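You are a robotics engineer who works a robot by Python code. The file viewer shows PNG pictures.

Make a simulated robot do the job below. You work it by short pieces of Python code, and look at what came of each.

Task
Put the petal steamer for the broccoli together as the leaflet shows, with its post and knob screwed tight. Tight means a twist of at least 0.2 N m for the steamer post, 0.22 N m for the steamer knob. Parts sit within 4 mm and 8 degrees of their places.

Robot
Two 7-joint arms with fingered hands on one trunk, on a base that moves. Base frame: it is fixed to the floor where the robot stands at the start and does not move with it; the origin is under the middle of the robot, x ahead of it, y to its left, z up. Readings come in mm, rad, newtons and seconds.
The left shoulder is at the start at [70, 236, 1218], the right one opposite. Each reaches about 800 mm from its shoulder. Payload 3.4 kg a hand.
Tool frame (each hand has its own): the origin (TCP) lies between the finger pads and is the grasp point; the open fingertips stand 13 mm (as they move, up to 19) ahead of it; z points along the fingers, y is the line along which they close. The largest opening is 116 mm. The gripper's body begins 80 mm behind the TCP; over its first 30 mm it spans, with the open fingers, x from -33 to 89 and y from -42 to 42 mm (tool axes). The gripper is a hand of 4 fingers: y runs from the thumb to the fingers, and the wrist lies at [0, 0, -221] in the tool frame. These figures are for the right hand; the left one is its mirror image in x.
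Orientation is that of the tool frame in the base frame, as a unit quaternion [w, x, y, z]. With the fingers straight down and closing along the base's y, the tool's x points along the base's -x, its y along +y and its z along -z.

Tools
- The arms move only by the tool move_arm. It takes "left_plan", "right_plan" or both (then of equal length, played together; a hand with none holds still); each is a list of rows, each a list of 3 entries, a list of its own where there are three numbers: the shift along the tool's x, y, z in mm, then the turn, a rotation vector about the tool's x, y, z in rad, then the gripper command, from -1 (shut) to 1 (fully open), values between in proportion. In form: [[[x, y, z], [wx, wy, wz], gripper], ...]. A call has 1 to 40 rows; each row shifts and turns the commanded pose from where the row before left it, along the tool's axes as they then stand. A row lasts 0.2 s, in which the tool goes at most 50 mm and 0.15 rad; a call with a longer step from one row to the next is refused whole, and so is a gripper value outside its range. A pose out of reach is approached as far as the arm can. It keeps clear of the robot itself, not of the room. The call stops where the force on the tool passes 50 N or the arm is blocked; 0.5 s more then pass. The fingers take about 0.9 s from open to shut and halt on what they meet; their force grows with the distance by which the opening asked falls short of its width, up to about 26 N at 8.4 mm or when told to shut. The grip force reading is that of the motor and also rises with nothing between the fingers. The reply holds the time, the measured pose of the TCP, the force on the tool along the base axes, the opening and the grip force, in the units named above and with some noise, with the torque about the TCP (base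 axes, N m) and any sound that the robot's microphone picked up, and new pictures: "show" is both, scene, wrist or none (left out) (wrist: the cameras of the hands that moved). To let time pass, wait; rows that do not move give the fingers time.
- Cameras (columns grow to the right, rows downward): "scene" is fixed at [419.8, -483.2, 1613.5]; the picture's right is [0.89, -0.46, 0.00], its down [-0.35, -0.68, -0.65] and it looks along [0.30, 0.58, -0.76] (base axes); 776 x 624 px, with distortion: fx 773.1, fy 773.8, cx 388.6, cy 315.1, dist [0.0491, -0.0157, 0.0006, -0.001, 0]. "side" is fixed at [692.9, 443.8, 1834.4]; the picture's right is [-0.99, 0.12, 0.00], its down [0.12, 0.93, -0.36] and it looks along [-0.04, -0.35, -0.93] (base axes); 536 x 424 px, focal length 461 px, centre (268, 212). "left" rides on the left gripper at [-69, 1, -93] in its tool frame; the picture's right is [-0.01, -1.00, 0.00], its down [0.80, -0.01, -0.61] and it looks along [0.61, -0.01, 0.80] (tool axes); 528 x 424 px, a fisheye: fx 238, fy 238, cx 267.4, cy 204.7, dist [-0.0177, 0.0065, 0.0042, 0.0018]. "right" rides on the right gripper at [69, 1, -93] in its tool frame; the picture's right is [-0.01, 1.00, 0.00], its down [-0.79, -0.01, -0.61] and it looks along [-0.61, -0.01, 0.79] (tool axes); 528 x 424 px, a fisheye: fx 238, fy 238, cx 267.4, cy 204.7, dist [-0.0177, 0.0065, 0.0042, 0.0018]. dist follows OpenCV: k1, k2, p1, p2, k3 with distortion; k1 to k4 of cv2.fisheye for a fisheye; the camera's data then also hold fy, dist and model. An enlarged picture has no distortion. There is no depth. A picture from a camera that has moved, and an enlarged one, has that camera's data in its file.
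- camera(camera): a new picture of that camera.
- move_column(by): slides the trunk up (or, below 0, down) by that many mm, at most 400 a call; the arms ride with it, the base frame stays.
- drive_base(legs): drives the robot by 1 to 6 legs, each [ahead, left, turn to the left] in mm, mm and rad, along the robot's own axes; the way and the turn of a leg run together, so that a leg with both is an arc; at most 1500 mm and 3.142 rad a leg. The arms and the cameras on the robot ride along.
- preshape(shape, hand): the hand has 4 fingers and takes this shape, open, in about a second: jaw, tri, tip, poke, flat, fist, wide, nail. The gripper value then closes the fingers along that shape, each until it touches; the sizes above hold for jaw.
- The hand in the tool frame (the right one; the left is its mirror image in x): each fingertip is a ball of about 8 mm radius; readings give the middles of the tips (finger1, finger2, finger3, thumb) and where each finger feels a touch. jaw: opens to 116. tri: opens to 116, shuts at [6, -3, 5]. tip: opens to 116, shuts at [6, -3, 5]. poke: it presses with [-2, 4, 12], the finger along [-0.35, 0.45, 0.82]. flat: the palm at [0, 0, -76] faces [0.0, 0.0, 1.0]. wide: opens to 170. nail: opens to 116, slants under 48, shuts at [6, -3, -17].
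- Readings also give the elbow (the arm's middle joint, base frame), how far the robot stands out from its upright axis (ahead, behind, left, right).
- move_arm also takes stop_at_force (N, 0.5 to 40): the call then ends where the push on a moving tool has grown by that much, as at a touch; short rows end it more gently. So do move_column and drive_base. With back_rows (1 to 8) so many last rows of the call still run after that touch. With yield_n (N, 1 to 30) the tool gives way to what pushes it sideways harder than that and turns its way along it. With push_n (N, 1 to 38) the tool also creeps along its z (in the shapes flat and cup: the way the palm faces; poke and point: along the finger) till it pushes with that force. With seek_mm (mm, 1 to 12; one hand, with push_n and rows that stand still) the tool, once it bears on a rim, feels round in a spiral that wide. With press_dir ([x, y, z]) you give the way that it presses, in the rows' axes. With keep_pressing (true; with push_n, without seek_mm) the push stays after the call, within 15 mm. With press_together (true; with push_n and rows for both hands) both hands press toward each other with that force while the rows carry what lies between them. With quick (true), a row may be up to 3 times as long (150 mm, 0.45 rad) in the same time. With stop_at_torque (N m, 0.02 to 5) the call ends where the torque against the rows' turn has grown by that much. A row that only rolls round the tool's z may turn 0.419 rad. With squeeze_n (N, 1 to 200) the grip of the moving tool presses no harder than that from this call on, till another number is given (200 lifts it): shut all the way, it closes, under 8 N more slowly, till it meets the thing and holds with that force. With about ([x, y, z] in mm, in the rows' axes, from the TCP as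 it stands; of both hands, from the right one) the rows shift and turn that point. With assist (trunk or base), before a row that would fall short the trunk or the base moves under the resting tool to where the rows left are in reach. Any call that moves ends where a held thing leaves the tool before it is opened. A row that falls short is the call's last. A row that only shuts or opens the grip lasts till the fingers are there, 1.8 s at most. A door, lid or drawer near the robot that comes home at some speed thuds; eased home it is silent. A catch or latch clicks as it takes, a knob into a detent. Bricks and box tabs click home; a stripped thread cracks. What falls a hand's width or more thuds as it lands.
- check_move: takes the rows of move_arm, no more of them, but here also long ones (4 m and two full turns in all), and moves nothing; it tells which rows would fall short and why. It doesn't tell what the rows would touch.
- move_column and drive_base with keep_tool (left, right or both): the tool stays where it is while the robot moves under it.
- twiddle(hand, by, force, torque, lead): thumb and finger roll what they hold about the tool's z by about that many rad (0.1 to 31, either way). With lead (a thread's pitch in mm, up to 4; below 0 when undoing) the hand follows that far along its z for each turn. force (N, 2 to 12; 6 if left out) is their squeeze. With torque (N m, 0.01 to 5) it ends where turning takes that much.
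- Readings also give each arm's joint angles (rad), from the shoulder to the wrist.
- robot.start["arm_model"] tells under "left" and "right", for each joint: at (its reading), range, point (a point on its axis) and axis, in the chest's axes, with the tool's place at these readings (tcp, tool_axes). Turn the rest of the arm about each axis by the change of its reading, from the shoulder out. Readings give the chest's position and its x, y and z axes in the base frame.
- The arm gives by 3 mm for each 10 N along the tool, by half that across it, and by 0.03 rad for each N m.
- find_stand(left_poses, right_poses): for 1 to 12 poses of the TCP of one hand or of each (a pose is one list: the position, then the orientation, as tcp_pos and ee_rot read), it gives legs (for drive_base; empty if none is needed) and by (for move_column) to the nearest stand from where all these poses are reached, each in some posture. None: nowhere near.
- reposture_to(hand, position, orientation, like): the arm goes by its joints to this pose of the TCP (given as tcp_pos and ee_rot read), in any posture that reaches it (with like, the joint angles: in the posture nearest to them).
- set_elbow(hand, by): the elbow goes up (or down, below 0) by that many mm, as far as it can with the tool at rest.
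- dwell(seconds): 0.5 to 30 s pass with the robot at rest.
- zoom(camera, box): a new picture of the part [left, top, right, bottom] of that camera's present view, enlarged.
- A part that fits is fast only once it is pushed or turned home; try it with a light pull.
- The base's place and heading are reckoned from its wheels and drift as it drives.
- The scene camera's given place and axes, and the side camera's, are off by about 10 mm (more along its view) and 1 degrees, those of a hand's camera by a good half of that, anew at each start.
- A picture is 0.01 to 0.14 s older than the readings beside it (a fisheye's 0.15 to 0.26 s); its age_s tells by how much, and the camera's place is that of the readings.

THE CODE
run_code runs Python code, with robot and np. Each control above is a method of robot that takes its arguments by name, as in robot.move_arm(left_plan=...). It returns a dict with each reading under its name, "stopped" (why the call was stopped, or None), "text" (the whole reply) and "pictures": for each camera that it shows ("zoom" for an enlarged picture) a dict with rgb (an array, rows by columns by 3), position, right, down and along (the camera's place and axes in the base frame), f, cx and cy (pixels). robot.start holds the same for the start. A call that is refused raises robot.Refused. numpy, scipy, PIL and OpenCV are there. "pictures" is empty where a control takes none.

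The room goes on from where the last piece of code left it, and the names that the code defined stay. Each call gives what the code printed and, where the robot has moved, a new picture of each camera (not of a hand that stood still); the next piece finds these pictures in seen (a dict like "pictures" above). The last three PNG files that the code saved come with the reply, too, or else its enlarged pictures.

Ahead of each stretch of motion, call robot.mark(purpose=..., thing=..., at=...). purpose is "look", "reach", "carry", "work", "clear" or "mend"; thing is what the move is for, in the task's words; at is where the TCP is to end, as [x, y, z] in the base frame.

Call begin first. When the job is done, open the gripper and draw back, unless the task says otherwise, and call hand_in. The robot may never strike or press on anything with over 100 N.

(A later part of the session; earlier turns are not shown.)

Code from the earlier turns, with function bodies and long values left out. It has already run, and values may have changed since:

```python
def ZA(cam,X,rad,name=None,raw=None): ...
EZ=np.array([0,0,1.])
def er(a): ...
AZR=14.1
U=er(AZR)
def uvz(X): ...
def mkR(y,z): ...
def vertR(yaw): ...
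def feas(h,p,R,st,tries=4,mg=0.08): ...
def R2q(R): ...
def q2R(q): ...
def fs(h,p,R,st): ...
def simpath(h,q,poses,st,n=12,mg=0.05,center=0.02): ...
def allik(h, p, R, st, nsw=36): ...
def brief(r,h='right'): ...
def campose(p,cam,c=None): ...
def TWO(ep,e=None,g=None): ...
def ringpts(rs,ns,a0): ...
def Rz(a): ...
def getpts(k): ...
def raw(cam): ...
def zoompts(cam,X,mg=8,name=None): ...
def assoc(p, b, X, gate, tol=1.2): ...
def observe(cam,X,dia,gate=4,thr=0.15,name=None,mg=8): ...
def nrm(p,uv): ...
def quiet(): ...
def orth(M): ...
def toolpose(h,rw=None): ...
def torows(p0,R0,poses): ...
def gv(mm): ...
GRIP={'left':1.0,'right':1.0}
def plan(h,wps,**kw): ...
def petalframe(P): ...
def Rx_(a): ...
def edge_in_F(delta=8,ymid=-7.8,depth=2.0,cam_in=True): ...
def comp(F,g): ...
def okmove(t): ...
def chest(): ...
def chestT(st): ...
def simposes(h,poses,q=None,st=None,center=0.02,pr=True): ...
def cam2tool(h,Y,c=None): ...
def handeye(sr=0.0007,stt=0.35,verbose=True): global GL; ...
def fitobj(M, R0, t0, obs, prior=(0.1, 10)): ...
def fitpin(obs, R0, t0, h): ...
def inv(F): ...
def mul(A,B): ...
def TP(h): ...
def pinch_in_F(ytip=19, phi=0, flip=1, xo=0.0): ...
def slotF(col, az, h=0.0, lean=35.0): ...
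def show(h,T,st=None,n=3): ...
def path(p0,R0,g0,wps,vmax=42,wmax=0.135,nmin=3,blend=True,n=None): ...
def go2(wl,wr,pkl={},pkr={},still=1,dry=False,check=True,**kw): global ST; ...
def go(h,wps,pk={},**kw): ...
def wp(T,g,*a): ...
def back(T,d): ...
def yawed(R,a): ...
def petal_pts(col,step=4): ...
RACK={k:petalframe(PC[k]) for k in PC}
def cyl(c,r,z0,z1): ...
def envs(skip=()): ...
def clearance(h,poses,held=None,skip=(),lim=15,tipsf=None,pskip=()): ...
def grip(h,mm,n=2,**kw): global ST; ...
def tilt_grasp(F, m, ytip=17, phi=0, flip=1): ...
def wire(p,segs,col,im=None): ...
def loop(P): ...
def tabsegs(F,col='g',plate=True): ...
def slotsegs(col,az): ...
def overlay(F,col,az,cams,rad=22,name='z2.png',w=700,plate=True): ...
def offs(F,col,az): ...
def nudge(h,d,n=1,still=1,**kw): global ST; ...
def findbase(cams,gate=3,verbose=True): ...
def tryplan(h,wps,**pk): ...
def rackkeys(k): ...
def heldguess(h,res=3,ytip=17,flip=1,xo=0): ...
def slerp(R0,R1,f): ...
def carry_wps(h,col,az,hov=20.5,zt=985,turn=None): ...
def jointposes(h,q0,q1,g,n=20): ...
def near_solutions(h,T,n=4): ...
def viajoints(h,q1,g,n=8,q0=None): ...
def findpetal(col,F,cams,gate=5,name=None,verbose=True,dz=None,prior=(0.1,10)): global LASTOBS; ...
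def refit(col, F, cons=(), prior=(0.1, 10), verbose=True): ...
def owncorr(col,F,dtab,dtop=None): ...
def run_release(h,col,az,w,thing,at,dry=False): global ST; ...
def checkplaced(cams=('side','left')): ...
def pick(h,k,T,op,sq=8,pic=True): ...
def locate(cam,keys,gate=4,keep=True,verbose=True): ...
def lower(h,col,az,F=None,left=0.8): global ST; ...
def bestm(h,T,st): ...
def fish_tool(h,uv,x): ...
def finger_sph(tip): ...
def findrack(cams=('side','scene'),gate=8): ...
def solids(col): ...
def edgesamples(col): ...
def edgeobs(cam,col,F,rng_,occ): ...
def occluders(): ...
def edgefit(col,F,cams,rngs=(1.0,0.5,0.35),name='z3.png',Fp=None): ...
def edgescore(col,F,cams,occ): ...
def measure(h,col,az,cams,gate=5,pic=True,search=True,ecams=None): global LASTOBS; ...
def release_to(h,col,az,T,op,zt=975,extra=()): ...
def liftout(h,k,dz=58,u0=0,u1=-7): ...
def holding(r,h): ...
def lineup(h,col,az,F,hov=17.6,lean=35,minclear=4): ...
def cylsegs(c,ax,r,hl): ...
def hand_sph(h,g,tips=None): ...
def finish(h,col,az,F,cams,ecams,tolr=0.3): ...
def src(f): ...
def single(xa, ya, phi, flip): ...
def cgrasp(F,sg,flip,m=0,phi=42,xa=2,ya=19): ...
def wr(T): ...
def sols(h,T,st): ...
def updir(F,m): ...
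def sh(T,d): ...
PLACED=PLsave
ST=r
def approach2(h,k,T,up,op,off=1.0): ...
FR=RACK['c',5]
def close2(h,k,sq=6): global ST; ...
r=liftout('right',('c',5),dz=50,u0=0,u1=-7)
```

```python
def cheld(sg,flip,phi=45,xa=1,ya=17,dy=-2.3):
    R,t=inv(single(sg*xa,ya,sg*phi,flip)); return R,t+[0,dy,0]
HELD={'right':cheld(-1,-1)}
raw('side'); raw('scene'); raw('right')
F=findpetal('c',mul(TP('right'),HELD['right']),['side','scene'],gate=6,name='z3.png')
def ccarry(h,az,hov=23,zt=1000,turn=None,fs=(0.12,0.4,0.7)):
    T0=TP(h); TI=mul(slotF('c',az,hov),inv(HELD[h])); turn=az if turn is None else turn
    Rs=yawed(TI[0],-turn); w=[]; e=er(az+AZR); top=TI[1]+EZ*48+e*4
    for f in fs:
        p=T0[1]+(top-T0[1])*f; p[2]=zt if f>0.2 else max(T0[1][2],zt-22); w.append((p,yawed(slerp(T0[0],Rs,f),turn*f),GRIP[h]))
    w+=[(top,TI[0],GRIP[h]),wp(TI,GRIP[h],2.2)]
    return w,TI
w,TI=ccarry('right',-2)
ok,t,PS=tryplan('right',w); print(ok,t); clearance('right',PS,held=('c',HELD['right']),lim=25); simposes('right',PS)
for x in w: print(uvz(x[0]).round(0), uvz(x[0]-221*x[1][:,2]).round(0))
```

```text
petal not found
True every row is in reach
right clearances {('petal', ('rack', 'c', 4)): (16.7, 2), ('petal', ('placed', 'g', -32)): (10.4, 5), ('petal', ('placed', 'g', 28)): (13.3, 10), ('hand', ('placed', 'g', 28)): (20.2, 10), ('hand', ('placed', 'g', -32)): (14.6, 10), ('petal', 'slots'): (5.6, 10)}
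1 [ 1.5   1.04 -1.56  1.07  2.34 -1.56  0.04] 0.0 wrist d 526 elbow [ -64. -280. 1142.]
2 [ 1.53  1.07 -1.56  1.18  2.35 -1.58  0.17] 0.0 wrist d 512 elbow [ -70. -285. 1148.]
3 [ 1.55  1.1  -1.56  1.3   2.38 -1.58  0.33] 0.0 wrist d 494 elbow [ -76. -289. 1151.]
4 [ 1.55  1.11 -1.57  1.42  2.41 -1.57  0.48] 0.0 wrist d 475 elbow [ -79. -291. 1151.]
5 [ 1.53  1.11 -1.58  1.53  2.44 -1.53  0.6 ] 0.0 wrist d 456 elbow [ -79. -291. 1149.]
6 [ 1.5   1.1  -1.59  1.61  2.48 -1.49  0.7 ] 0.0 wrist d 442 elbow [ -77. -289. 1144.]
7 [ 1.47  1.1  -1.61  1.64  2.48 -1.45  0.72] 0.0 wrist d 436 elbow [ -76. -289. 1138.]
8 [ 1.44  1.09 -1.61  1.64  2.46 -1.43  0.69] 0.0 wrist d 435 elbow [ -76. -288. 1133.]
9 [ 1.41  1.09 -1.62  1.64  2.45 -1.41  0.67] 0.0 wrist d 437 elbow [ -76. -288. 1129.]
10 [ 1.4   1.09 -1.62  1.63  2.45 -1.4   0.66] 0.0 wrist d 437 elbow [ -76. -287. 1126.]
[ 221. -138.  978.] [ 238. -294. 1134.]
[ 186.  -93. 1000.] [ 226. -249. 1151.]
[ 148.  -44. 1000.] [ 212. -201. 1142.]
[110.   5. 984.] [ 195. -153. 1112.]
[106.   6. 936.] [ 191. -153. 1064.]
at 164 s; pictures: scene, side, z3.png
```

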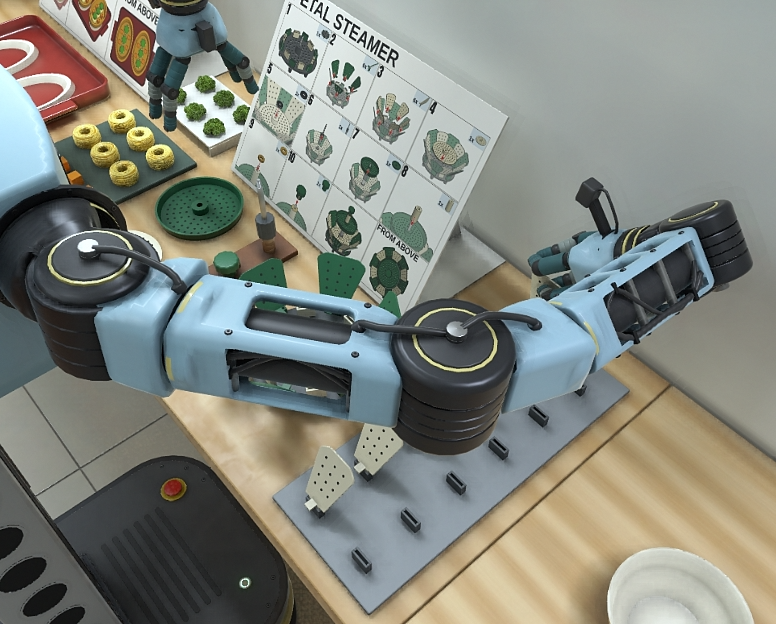

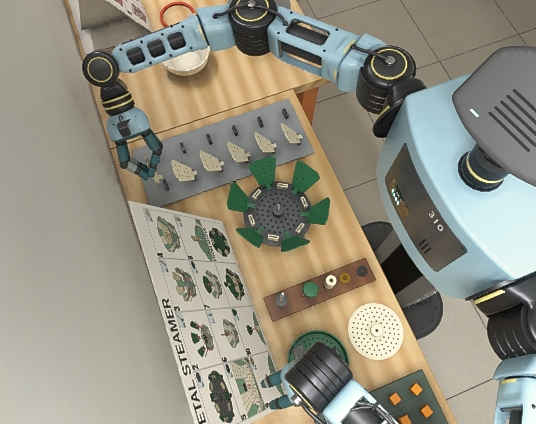

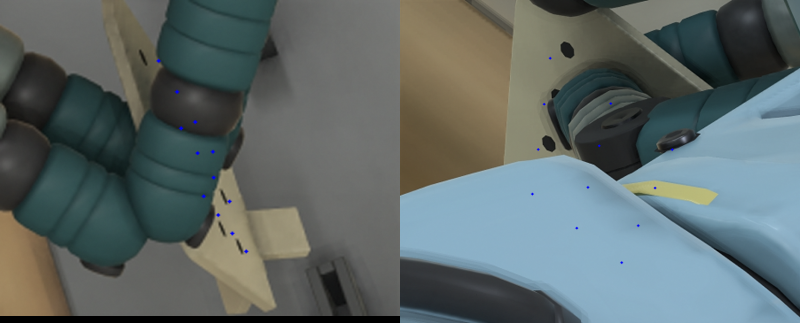

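```python
w,TI=ccarry('right',-2,hov=26,zt=1006)
robot.mark(purpose="carry", thing="cream petal", at=[float(x) for x in TI[1]])
r=go('right',w,still=4,squeeze_n=14)
print(holding(r,'right'),r['right_fingertips'],r.get('right_touch'))
F=measure('right','c',-2,['side','scene','left'],gate=5,pic=True,ecams=['right','left'])
```

```text
t 166.9 stop None pos [716.9, 103.6, 940.0] F [-0.8, 0.2, 0.7] T [-0.01, 0.01, 0.01] open 0.2 grip 14.2 q [1.471, 1.1, -1.698, 1.649, 2.484, -1.388, 0.642]
True [[18.3, 7.8, 3.9], [-18.9, 3.9, 3.2], [-19.4, -8.6, 3.9], [18.9, -2.9, 4.7]] [None, [-18.6, -0.5, 2.8], [-19.4, -3.7, 4.5], None]
base moved [ 0.  0. -0.] [('side', 48)] med 0.019 now [  0.97  -1.05 841.71]
by hand camera: tab end: radial 4.11 tang -0.40 height 26.94 | lean 0.04 roll 0.41 yaw -0.13
petal [('side', 6), ('scene', 7), ('left', 7)] err med 0.078 max 0.258 moved [-1.53  1.76 -0.61] [ 1.44 -0.85  0.72]
edges 105 med 0.07, 17 over 0.25 holes med 0.066
tab end: radial 3.63 tang -1.43 height 29.01 | lean 1.35 roll 0.50 yaw -1.28
at 167 s; pictures: scene, right, side, z2.png
```

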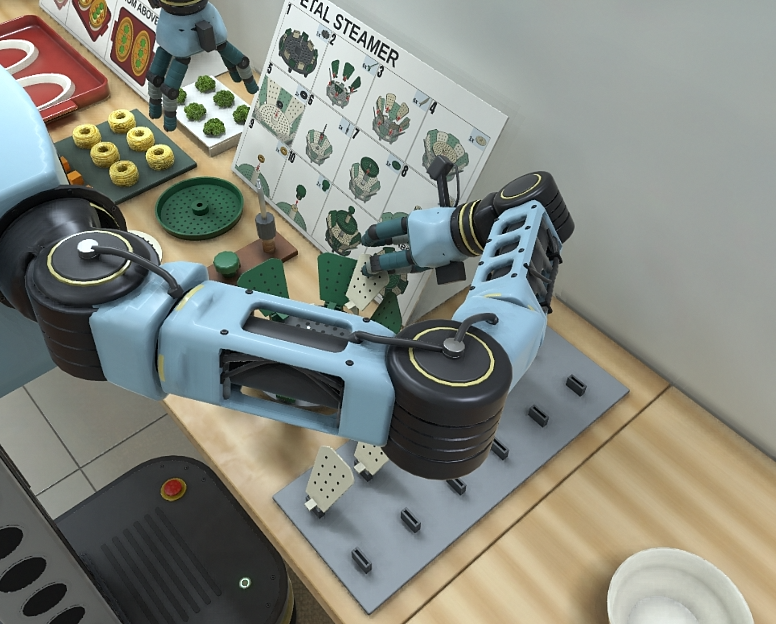

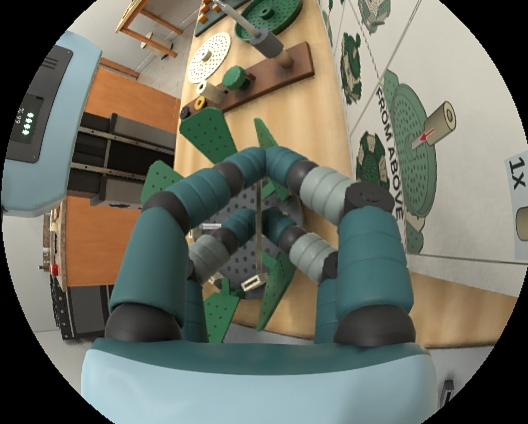

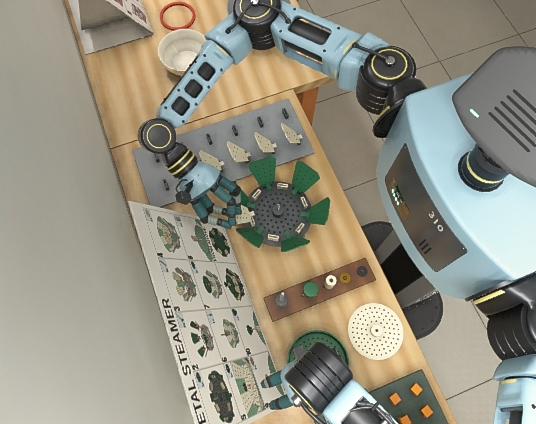

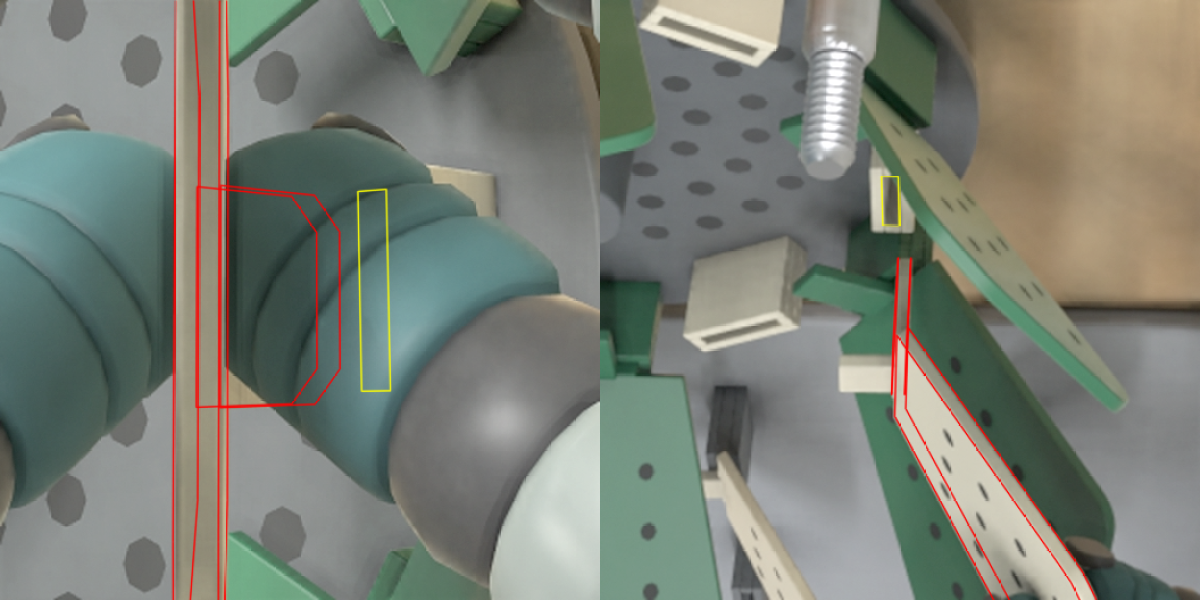

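```python
r=lineup('right','c',-2,F,minclear=3)
F=measure('right','c',-2,['side','scene','left'],gate=2.5,pic=True,ecams=['right','left'])
```

```text
right clearances {('hand', ('placed', 'g', -32)): (8.3, 2), ('hand', ('placed', 'g', 28)): (3.6, 2)}
t 168.2 stop None pos [709.6, 107.2, 929.1] F [-1.4, 0.3, 0.1] T [0.01, 0.0, -0.01] open 0.2 grip 14.1 q [1.454, 1.096, -1.702, 1.67, 2.454, -1.365, 0.62]
base moved [ 0.   -0.01 -0.01] [('side', 48), ('scene', 6)] med 0.022 now [  0.97  -1.05 841.71]
by hand camera: tab end: radial -0.66 tang 0.55 height 16.70 | lean -0.76 roll -0.20 yaw 0.28
petal [('side', 6), ('scene', 7), ('left', 7)] err med 0.122 max 0.220 moved [-0.38  0.31  1.21] [0.77 0.06 0.21]
edges 50 med 0.06, 1 over 0.25 holes med 0.053
tab end: radial 0.12 tang 0.19 height 16.45 | lean -0.33 roll -0.33 yaw -0.24
at 168 s; pictures: scene, right, side, z2.png
```

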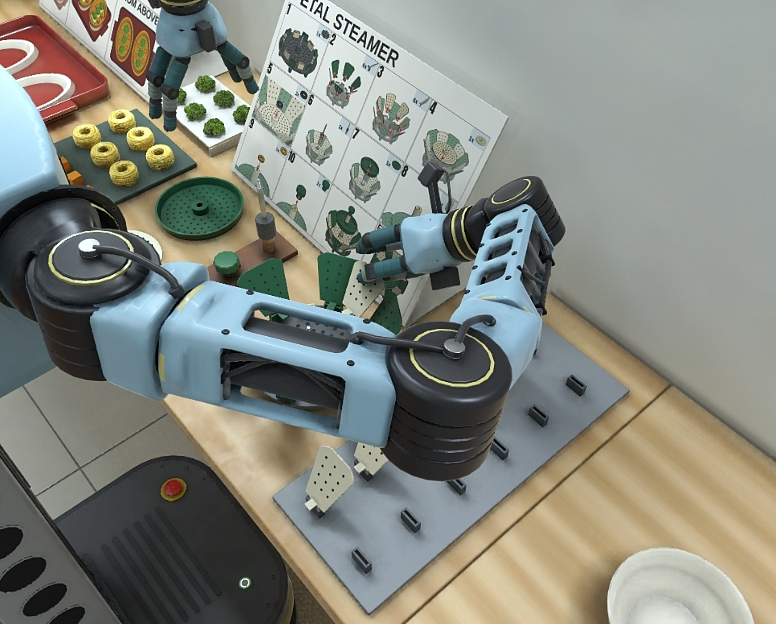

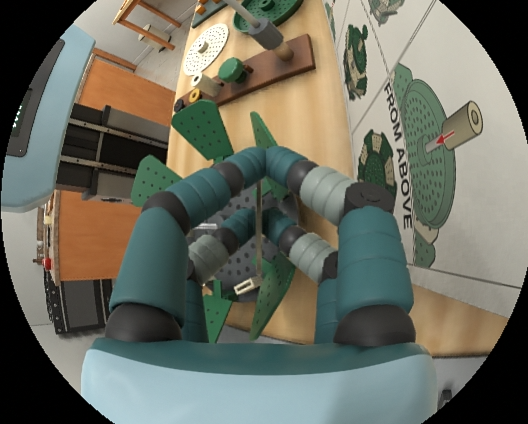

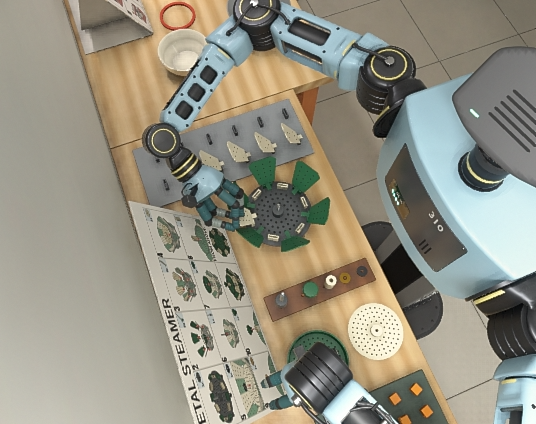

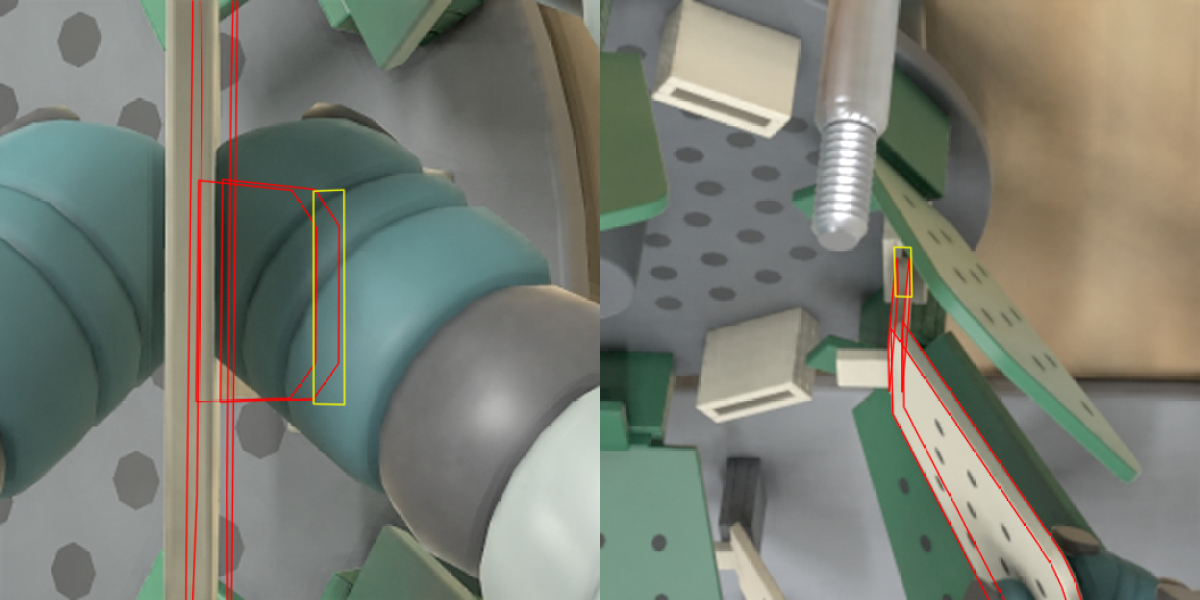

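```python
r=lower('right','c',-2,F,left=1.0)
F=measure('right','c',-2,['side','scene','left'],gate=3,pic=True,ecams=['left'])
print(r['right_fingertips'],r.get('right_touch'))
```

```text
tab end: radial 0.12 tang 0.19 height 16.45 | lean -0.33 roll -0.33 yaw -0.24
t 170.8 stop None pos [710.0, 108.4, 914.0] F [0.0, 0.1, -0.8] T [0.0, 0.01, 0.02] open 0.2 grip 14.2 q [1.424, 1.086, -1.707, 1.658, 2.443, -1.346, 0.595]
mean force [0.25, 0.34, -0.24]
base moved [-0.01  0.    0.01] [('side', 47)] med 0.019 now [  0.96  -1.05 841.71]
by hand camera: tab end: radial -0.08 tang 1.28 height 1.98 | lean 0.36 roll -0.23 yaw -0.27
petal [('side', 6), ('scene', 7), ('left', 7)] err med 0.162 max 0.335 moved [-0.41 -0.06 -0.94] [-0.87  0.28 -1.3 ]
edges 34 med 0.04, 6 over 0.25 holes med 0.024
tab end: radial -0.36 tang -0.25 height 2.26 | lean -0.36 roll -1.08 yaw 0.65
[[18.3, 7.8, 3.9], [-18.9, 3.9, 3.2], [-19.4, -8.6, 3.9], [18.9, -2.9, 4.7]] [None, [-17.8, -0.6, 2.8], [-18.7, -3.6, 3.8], None]
at 171 s; pictures: scene, right, side, z2.png
```

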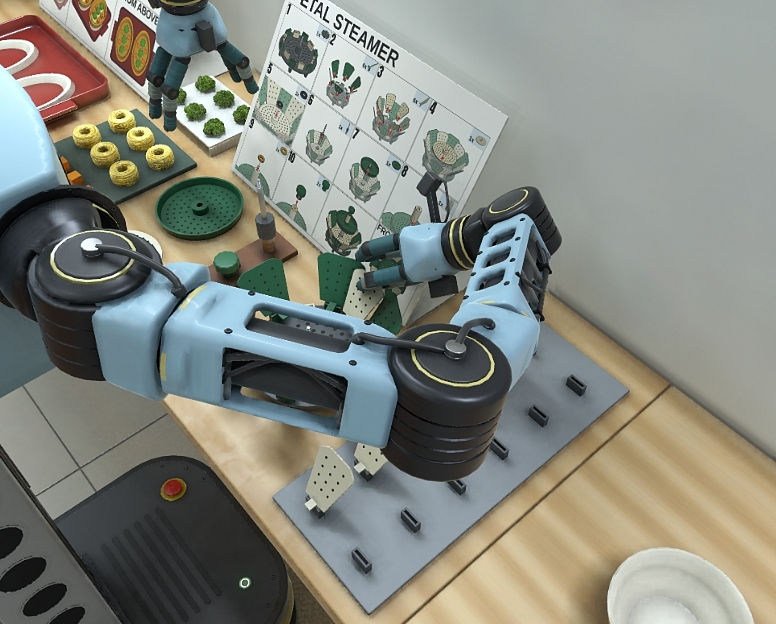

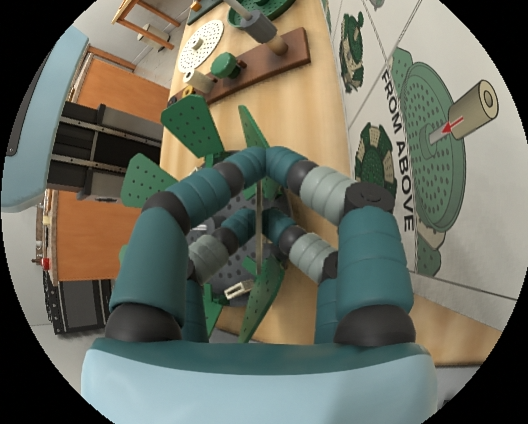

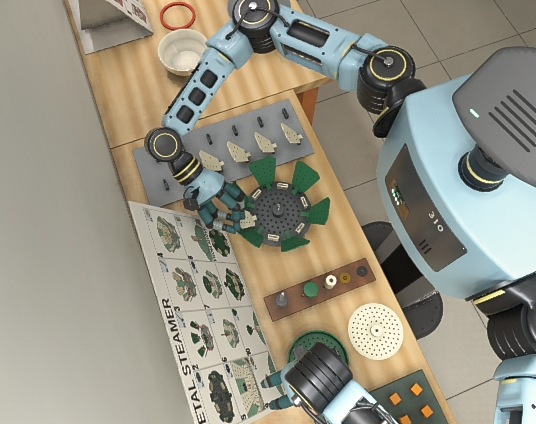

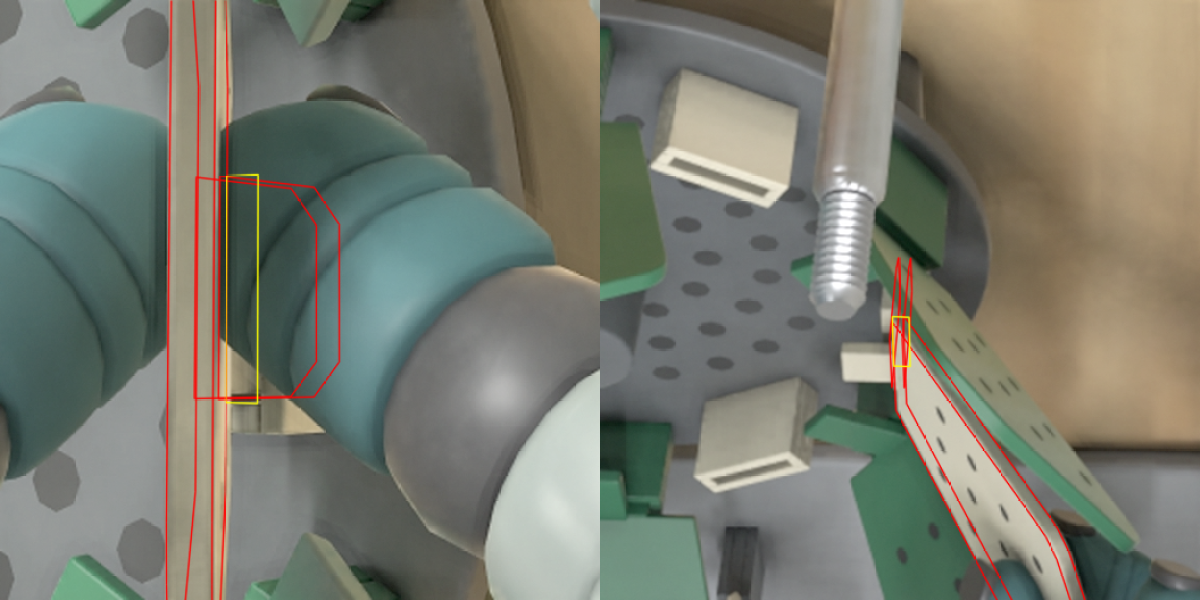

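```python
def crelease(h,az,TG,UP,op=24,mid=((0.5,1000),),pre=46,dry=False,extra=None,thing='cream petal'):
    T0=TP(h); S=slotF('c',az,0); d=S[0][:,1]*0.75-T0[0][:,2]*0.25; a=sh(T0,d/np.linalg.norm(d)*36); TE=sh(TG,UP*pre)
    w=[(T0[1],T0[0],gv(18),7),wp(a,gv(18),3)]
    if extra is not None: w+=extra
    else:
        for f,z in mid:
            p=a[1]+(TE[1]-a[1])*f; p[2]=z; w.append((p,slerp(T0[0],TE[0],f),gv(op)))
    w+=[wp(sh(TE,UP*14),gv(op)),wp(TE,gv(op),1.5)]
    if dry:
        global PLACED
        sv_=dict(PLACED); simposes(h,path(T0[1],T0[0],gv(18),w[1:])); run_release(h,'c',az,w,thing,TG[1],dry=True); PLACED=sv_; return w
    return run_release(h,'c',az,w,thing,TG[1])
CP=dict(phi=45,xa=1,ya=19.5)
TG=cgrasp(RACK['c',4],-1,-1,14,**CP); UP=updir(RACK['c',4],14); print(wr(TG))
w=crelease('right',-2,TG,UP,mid=((0.45,965),),dry=True)
clearance('right',[(TG[1]+UP*d,TG[0],gv(24)) for d in (42,30,20,15,10,5,0)],lim=25)
quiet()
```

```text
[ 251. -317. 1045.]
1 [ 1.43  1.06 -1.69  1.61  2.45 -1.37  0.59] 0.0 wrist d 442 elbow [ -69. -282. 1127.]
2 [ 1.44  1.05 -1.68  1.59  2.46 -1.4   0.6 ] 0.0 wrist d 446 elbow [ -67. -281. 1129.]
3 [ 1.45  1.04 -1.67  1.55  2.46 -1.43  0.61] 0.0 wrist d 452 elbow [ -64. -279. 1131.]
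4 [ 1.46  1.04 -1.65  1.49  2.46 -1.49  0.58] 0.0 wrist d 463 elbow [ -64. -279. 1134.]
5 [ 1.48  1.04 -1.63  1.39  2.45 -1.57  0.51] 0.0 wrist d 481 elbow [ -64. -280. 1137.]
6 [ 1.49  1.02 -1.62  1.25  2.44 -1.65  0.43] 0.0 wrist d 502 elbow [ -59. -276. 1139.]
7 [ 1.48  0.97 -1.61  1.07  2.42 -1.73  0.31] 0.0 wrist d 527 elbow [ -49. -268. 1137.]
8 [ 1.48  0.9  -1.6   0.85  2.39 -1.81  0.19] 0.0 wrist d 550 elbow [ -34. -254. 1135.]
9 [ 1.47  0.83 -1.6   0.66  2.37 -1.87  0.09] 0.0 wrist d 565 elbow [ -21. -240. 1132.]
10 [ 1.45  0.84 -1.6   0.69  2.37 -1.85  0.09] 0.0 wrist d 562 elbow [ -24. -243. 1128.]
15 every row is in reach
right clearances {('hand', ('placed', 'g', 28)): (12.8, 1), ('hand', ('placed', 'g', -32)): (14.0, 1), ('hand', ('placed', 'c', -2)): (6.0, 1), ('hand', 'leaflet'): (3.7, 4), ('hand', 'wall'): (3.0, 9)}
right clearances {('hand', 'wall'): (8.0, 1), ('hand', ('rack', 'c', 4)): (8.6, 5)}
at 171 s; pictures: scene, side
```

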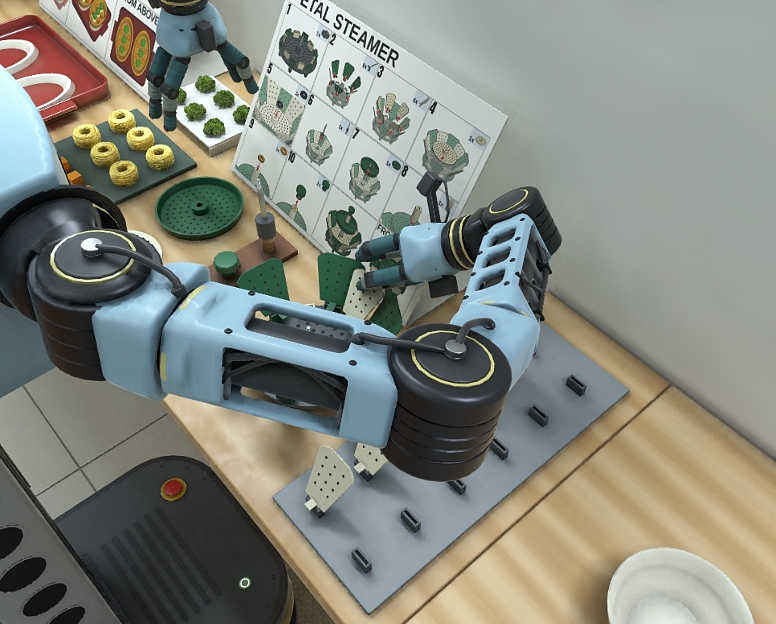

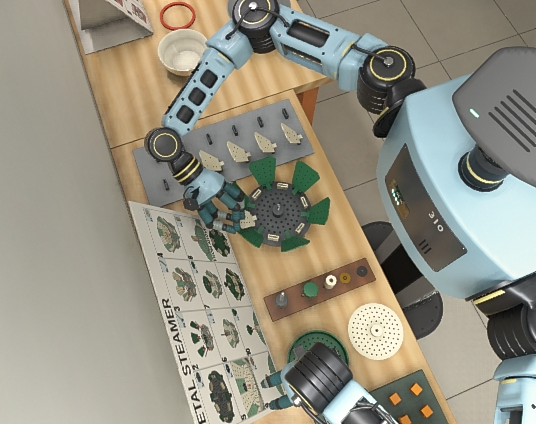

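```python
def crelease(h,az,TG,UP,op=24,mid=((0.5,1000,0),),pre=44,dry=False,extra=None,thing='cream petal',dv=0.35,dt=0.3):
    T0=TP(h); S=slotF('c',az,0); d=S[0][:,1]*(1-dv-dt)-T0[0][:,2]*dt+EZ*dv; a=sh(T0,d/np.linalg.norm(d)*32); TE=sh(TG,UP*pre)
    w=[(T0[1],T0[0],gv(18),7),wp(a,gv(18),3)]
    if extra is not None: w+=extra
    else:
        for f,z,du in mid:
            p=a[1]+(TE[1]-a[1])*f+U*du; p[2]=z; w.append((p,slerp(T0[0],TE[0],f),gv(op)))
    w+=[wp(sh(TE,EZ*12),gv(op)),wp(TE,gv(op),1.5)]
    if dry:
        global PLACED
        sv_=dict(PLACED); simposes(h,path(T0[1],T0[0],gv(18),w[1:])); run_release(h,'c',az,w,thing,TG[1],dry=True); PLACED=sv_; return w
    return run_release(h,'c',az,w,thing,TG[1])
CP=dict(phi=45,xa=1,ya=19.5)
TG=cgrasp(RACK['c',4],-1,-1,20,**CP); UP=updir(RACK['c',4],26); print(wr(TG))
w=crelease('right',-2,TG,UP,mid=((0.45,965,-18),),dry=True)
clearance('right',[(TG[1]+UP*d,TG[0],gv(24)) for d in (42,30,20,15,10,5,0)],lim=25)
quiet()
```

```text
[ 234. -316. 1051.]
1 [ 1.43  1.06 -1.7   1.62  2.45 -1.37  0.6 ] 0.0 wrist d 440 elbow [ -70. -283. 1128.]
2 [ 1.44  1.06 -1.68  1.61  2.45 -1.39  0.61] 0.0 wrist d 442 elbow [ -70. -283. 1130.]
3 [ 1.45  1.07 -1.67  1.59  2.46 -1.43  0.61] 0.0 wrist d 446 elbow [ -70. -284. 1132.]
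4 [ 1.47  1.1  -1.65  1.56  2.45 -1.47  0.57] 0.0 wrist d 450 elbow [ -78. -289. 1136.]
5 [ 1.48  1.14 -1.63  1.52  2.43 -1.53  0.5 ] 0.0 wrist d 459 elbow [ -87. -295. 1140.]
6 [ 1.49  1.15 -1.61  1.42  2.42 -1.58  0.41] 0.0 wrist d 476 elbow [ -88. -296. 1142.]
7 [ 1.49  1.11 -1.6   1.27  2.4  -1.64  0.3 ] 0.0 wrist d 499 elbow [ -80. -291. 1141.]
8 [ 1.48  1.07 -1.59  1.11  2.38 -1.68  0.19] 0.0 wrist d 521 elbow [ -69. -283. 1139.]
9 [ 1.47  1.02 -1.58  0.97  2.37 -1.72  0.11] 0.0 wrist d 537 elbow [ -58. -275. 1136.]
10 [ 1.45  1.01 -1.58  0.96  2.37 -1.71  0.09] 0.0 wrist d 538 elbow [ -57. -274. 1133.]
15 every row is in reach
right clearances {('hand', ('placed', 'g', 28)): (11.8, 1), ('hand', ('placed', 'g', -32)): (12.9, 1), ('hand', ('placed', 'c', -2)): (2.4, 2), ('hand', 'leaflet'): (12.2, 1)}
right clearances {('hand', ('rack', 'c', 4)): (6.6, 5)}
at 171 s; pictures: scene, side
```

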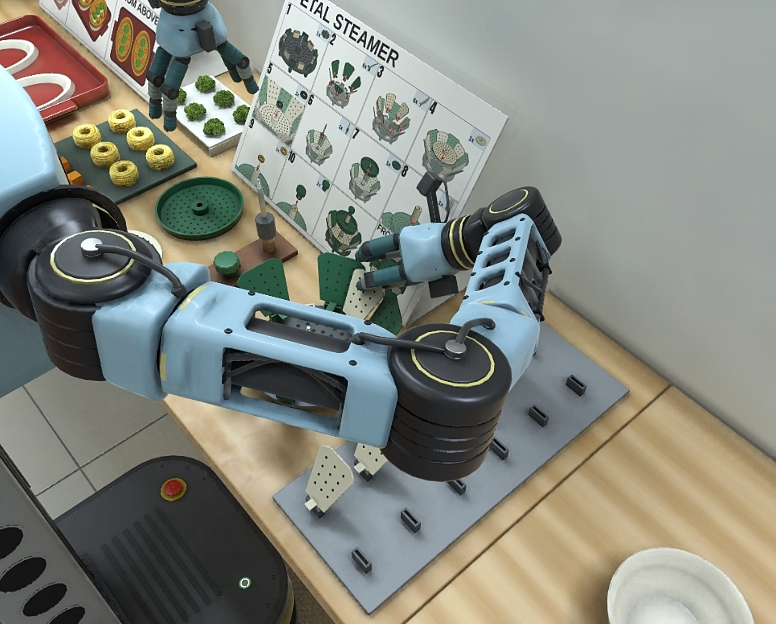

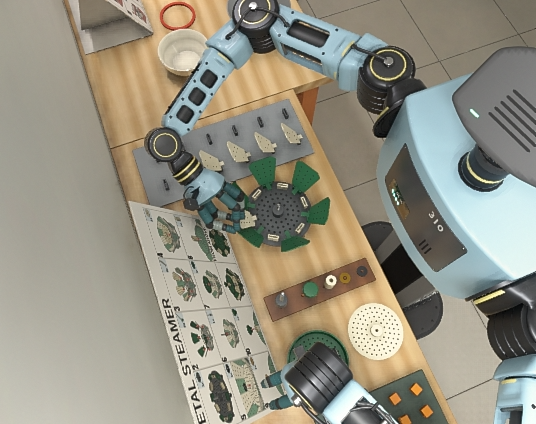

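```python
r=crelease('right',-2,TG,UP,mid=((0.45,965,-18),),dv=0.22,dt=0.45)
checkplaced(('side','scene'))
findrack()
quiet()
```

```text
15 every row is in reach
right clearances {('hand', ('placed', 'g', 28)): (12.0, 1), ('hand', ('placed', 'g', -32)): (12.5, 1), ('hand', ('placed', 'c', -2)): (3.6, 2), ('hand', 'leaflet'): (11.7, 1)}
t 174.7 stop None pos [842.6, -34.8, 946.8] F [-0.2, 0.2, 0.3] T [-0.03, -0.01, 0.02] open 25.0 grip 0.2 q [1.494, 1.026, -1.651, 0.986, 2.402, -1.696, 0.087]
base moved [-0.  0.  0.] [('side', 47)] med 0.018 now [  0.96  -1.05 841.71]
g 148 [('side', 12)] tab end: radial -0.22 tang 0.15 height 0.24 | lean 1.89 roll 0.06 yaw 0.00
g -152 [('side', 12)] tab end: radial -0.28 tang -0.34 height -0.17 | lean 1.84 roll -0.05 yaw -0.10
g -92 [('side', 12)] tab end: radial -0.30 tang 0.25 height -0.22 | lean 1.79 roll -0.06 yaw -0.05
g 88 [('side', 12), ('scene', 4)] tab end: radial -0.23 tang -0.27 height -0.34 | lean 1.93 roll 0.02 yaw -0.03
g 28 [('side', 12), ('scene', 12)] tab end: radial -0.32 tang -0.25 height -0.26 | lean 1.93 roll -0.60 yaw -0.06
g -32 [('side', 11)] tab end: radial -0.44 tang 0.36 height 0.58 | lean 1.77 roll -0.35 yaw -0.04
c -2 [('side', 12), ('scene', 6)] tab end: radial -0.51 tang 0.34 height -0.23 | lean 2.01 roll -0.10 yaw -0.09
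rack from start: du -19.2 dv 2.0 yaw -0.36 [(('c', 0), 'side', 12), (('c', 1), 'side', 12), (('c', 2), 'side', 12), (('c', 3), 'side', 12), (('c', 4), 'side', 11), (('c', 0), 'scene', 12), (('c', 1), 'scene', 12)] med 0.049
at 175 s; pictures: scene, right, side
```

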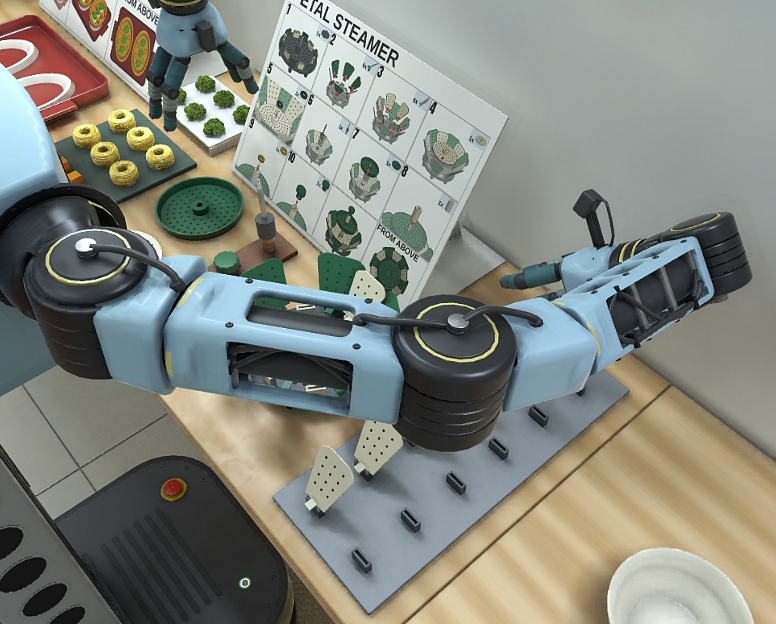

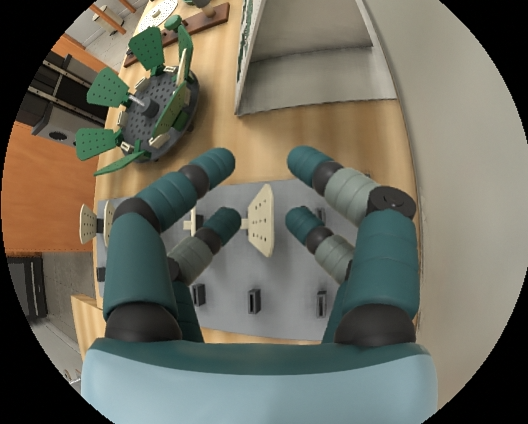

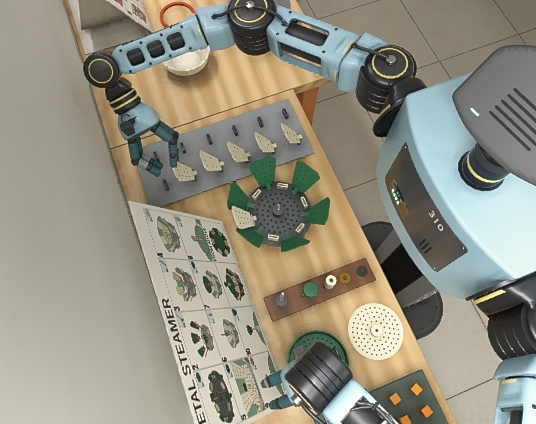

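```python
def close2(h,k,sq=6):
    global ST
    R_,p_=TP(h); FR=RACK[k]; tips=np.array([FR[0].T@(R_@np.array(t)+p_-FR[1]) for t in ST[h+'_fingertips']])
    pr=[tips[[0,3]].mean(0),tips[[1,2]].mean(0)]; c=min(pr,key=lambda x:x[1]); ny=FR[0][:,2]@R_[:,1]
    dy=float(np.clip(-(c[2]-1.4)/ny,-2.5,2.5)); print('pinch at',c.round(1),'shift',round(dy,2))
    r=robot.move_arm(**{h+'_plan':[[[0,dy,0],[0,0,0],-1]]+[[[0,0,0],[0,0,0],-1]]*6},squeeze_n=sq); GRIP[h]=-1; ST=r; brief(r,h); print(r[h+'_fingertips'],r.get(h+'_touch'),r.get(h+'_mean force')); raw(h)
    return r
def holding(r,h): return r is not None and r['stopped'] is None and r[h+'_grasp_force']>3.5 and sum(t is not None for t in (r.get(h+'_touch') or []))>=2
TG=cgrasp(RACK['c',4],-1,-1,20,**CP)
e=approach2('right',('c',4),TG,UP,24,off=1.0)
if np.abs(e).max()<3.5:
    r=close2('right',('c',4))
    if holding(r,'right'):
        r=liftout('right',('c',4),dz=50,u0=0,u1=-4); print(holding(r,'right'))
quiet()
```

```text
locate right {('c', 4): 12, 'b': 30} med 0.046 max 0.60 rot [ 1.5 -1.5 -2.5] shift [1.14 0.46 0.39] at pts [-0.64 -0.39 -0.91]
right clearances {('hand', ('rack', 'c', 4)): (6.5, 3)}
t 176.2 stop None pos [830.6, -35.0, 900.6] F [-0.2, 0.1, -0.3] T [0.03, 0.0, 0.03] open 25.0 grip 0.0 q [1.391, 1.061, -1.646, 1.049, 2.396, -1.6, 0.031]
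locate right {('c', 4): 12, 'b': 19} med 0.035 max 1.27 rot [ 0.2  0.8 -3. ] shift [1.92 0.39 0.51] at pts [-1.88 -0.08 -0.43]
tool error in the petal frame [ 0.217 -2.019 -0.71 ]
pinch at [-0.1 17.2 -0. ] shift 1.51
t 177.9 stop None pos [830.0, -34.4, 901.1] F [-1.6, -0.3, -0.9] T [-0.05, 0.06, 0.02] open 0.0 grip 6.2 q [1.391, 1.054, -1.646, 1.042, 2.396, -1.602, 0.031]
[[18.7, 6.7, 5.1], [-18.1, 9.0, 4.5], [-18.8, -7.0, 5.0], [19.0, -5.5, 3.9]] [None, [-17.2, 2.5, 3.4], [-20.2, -0.7, 5.9], None] [-0.22, -0.13, 0.19]
t 180.0 stop None pos [824.8, -35.7, 949.5] F [-0.3, -1.3, 0.4] T [0.0, 0.01, -0.02] open 0.0 grip 6.4 q [1.468, 1.122, -1.597, 1.14, 2.377, -1.662, 0.136]
[[18.7, 6.7, 5.1], [-18.1, 9.0, 4.5], [-18.6, -5.4, 3.5], [19.0, -5.5, 3.9]] [None, [-18.7, 2.2, 4.2], [-18.8, 0.6, 5.1], None]
True
at 180 s; pictures: scene, right, side
```

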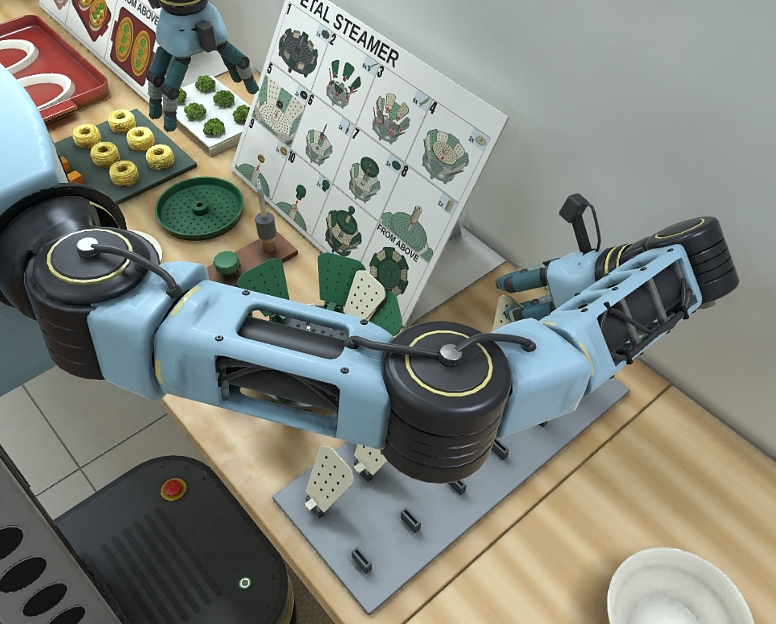

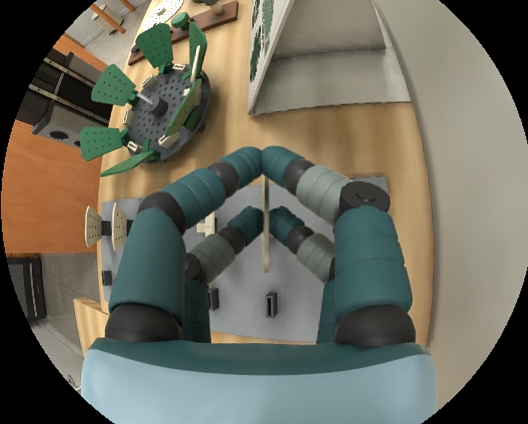

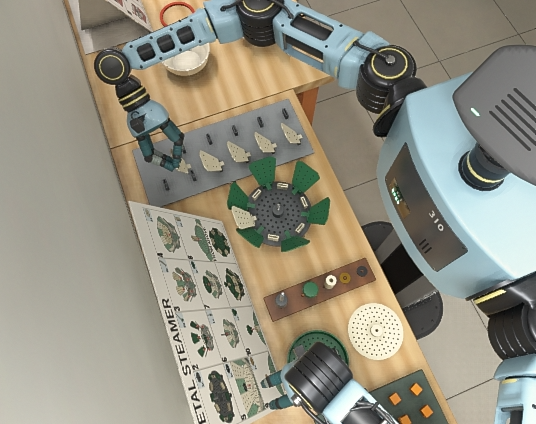

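```python
def tipdy(h):
    t=np.array(ST[h+'_fingertips']); tc=ST[h+'_touch']; i=[k for k in range(4) if tc[k] is not None]; return float(t[i,1].mean())
HELD={'right':cheld(-1,-1,xa=0,ya=16.5,dy=tipdy('right'))}
w,TI=ccarry('right',-62,hov=25,zt=1004)
ok,t,PS=tryplan('right',w); print(ok,t); clearance('right',PS,held=('c',HELD['right']),lim=25); simposes('right',PS)
TE=mul(slotF('c',-62,0.5),inv(HELD['right'])); clearance('right',[(TE[1],TE[0],-1),(TE[1],TE[0],gv(18))],lim=20)
print(robot.check_move(right_plan=plan('right',w+[wp(TE,-1)])[0])['text'])
quiet()
```

```text
True every row is in reach
right clearances {('petal', ('rack', 'c', 3)): (18.2, 3), ('petal', ('placed', 'g', -32)): (14.1, 13), ('petal', ('placed', 'g', -92)): (14.1, 13), ('hand', ('placed', 'g', -92)): (16.6, 13), ('petal', 'slots'): (7.6, 13), ('hand', ('placed', 'g', -32)): (22.6, 13)}
1 [ 1.49  1.17 -1.59  1.21  2.39 -1.64  0.23] 0.0 wrist d 507 elbow [ -94. -299. 1144.]
2 [ 1.51  1.27 -1.57  1.37  2.41 -1.57  0.38] 0.0 wrist d 484 elbow [-119. -311. 1149.]
3 [ 1.52  1.38 -1.56  1.52  2.42 -1.48  0.54] 0.0 wrist d 458 elbow [-147. -322. 1152.]
4 [ 1.53  1.49 -1.56  1.67  2.42 -1.38  0.68] 0.0 wrist d 430 elbow [-176. -329. 1154.]
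5 [ 1.52  1.6  -1.56  1.82  2.42 -1.28  0.8 ] 0.0 wrist d 401 elbow [-204. -332. 1155.]
6 [ 1.52  1.7  -1.56  1.95  2.41 -1.17  0.92] 0.0 wrist d 372 elbow [-233. -333. 1156.]
7 [ 1.5   1.8  -1.57  2.09  2.39 -1.06  1.03] 0.0 wrist d 341 elbow [-261. -331. 1158.]
8 [ 1.48  1.91 -1.59  2.21  2.37 -0.94  1.12] 0.0 wrist d 311 elbow [-290. -326. 1161.]
9 [ 1.45  2.01 -1.62  2.33  2.33 -0.81  1.21] 0.0 wrist d 281 elbow [-316. -318. 1165.]
10 [ 1.43  2.04 -1.66  2.38  2.31 -0.74  1.22] 0.0 wrist d 270 elbow [-324. -315. 1167.]
11 [ 1.42  2.03 -1.72  2.37  2.3  -0.7   1.18] 0.0 wrist d 272 elbow [-320. -317. 1166.]
12 [ 1.41  2.01 -1.76  2.36  2.3  -0.66  1.14] 0.0 wrist d 274 elbow [-317. -318. 1165.]
13 [ 1.4   2.   -1.78  2.35  2.3  -0.65  1.12] 0.0 wrist d 276 elbow [-315. -319. 1165.]
right clearances {('hand', ('rack', 'c', 2)): (4.9, 2), ('hand', ('placed', 'g', -92)): (5.0, 1), ('hand', ('placed', 'g', -32)): (5.1, 1)}
every row is in reach
right fingertips at the last pose, as now bent (base frame): [[707.0, 10.0, 920.0], [678.0, 1.0, 897.0], [670.0, 10.0, 905.0], [700.0, 16.0, 927.0]]
at 180 s; pictures: scene, side
```

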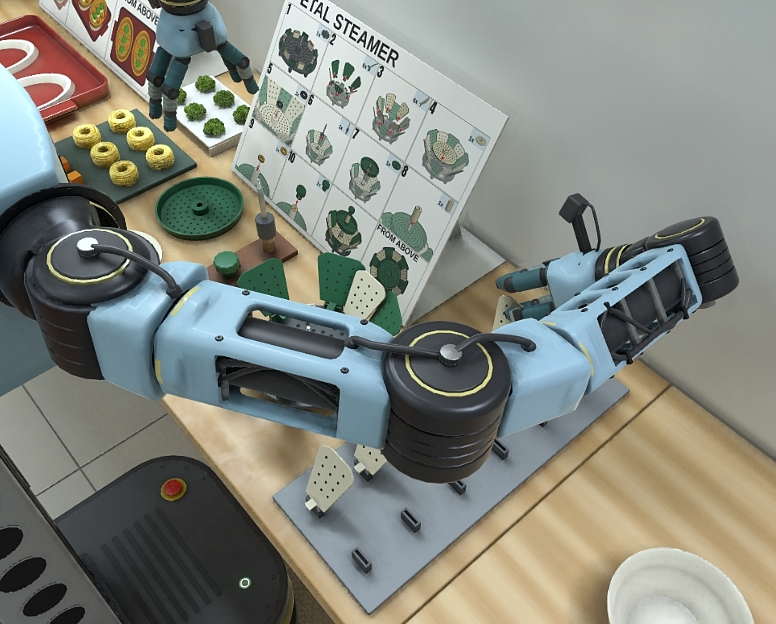

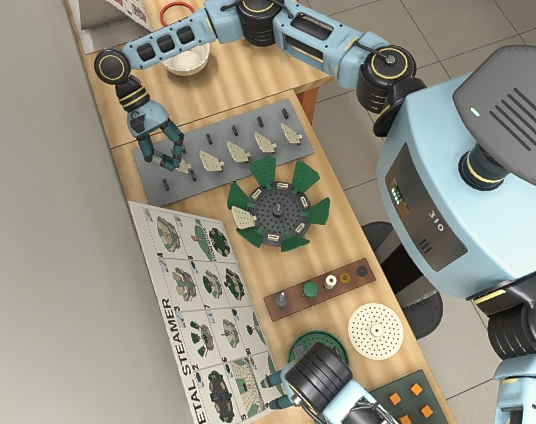

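```python
robot.mark(purpose="carry", thing="cream petal", at=[float(x) for x in TI[1]])
r=go('right',w,still=4,squeeze_n=14)
print(holding(r,'right'),r['right_fingertips'],r.get('right_touch'))
F=measure('right','c',-62,['side','scene','left'],gate=5,pic=True,ecams=['left'])
```

```text
t 183.4 stop None pos [688.5, 7.2, 939.3] F [0.1, 0.3, 0.7] T [0.03, -0.02, 0.0] open 0.0 grip 14.0 q [1.445, 2.019, -1.803, 2.367, 2.271, -0.668, 1.143]
True [[19.0, 5.6, 3.6], [-19.8, 8.3, 3.2], [-18.7, -5.4, 3.7], [19.1, -4.1, 3.7]] [None, [-18.5, 3.6, 4.3], [-18.6, -0.3, 4.7], None]
base moved [ 0.01 -0.05 -0.  ] [('side', 47), ('scene', 45)] med 0.034 now [  0.96  -1.1  841.71]
by hand camera: tab end: radial -0.06 tang 1.34 height 24.20 | lean 0.02 roll -0.02 yaw 0.28
petal [('side', 8), ('left', 10)] err med 0.089 max 0.168 moved [-0.25 -0.56 -0.46] [-0.07 -1.5  -0.04]
edges 64 med 0.01, 0 over 0.25 holes med 0.020
tab end: radial -0.62 tang 0.71 height 23.99 | lean -0.17 roll -1.03 yaw -1.07
at 183 s; pictures: scene, right, side, z2.png
```

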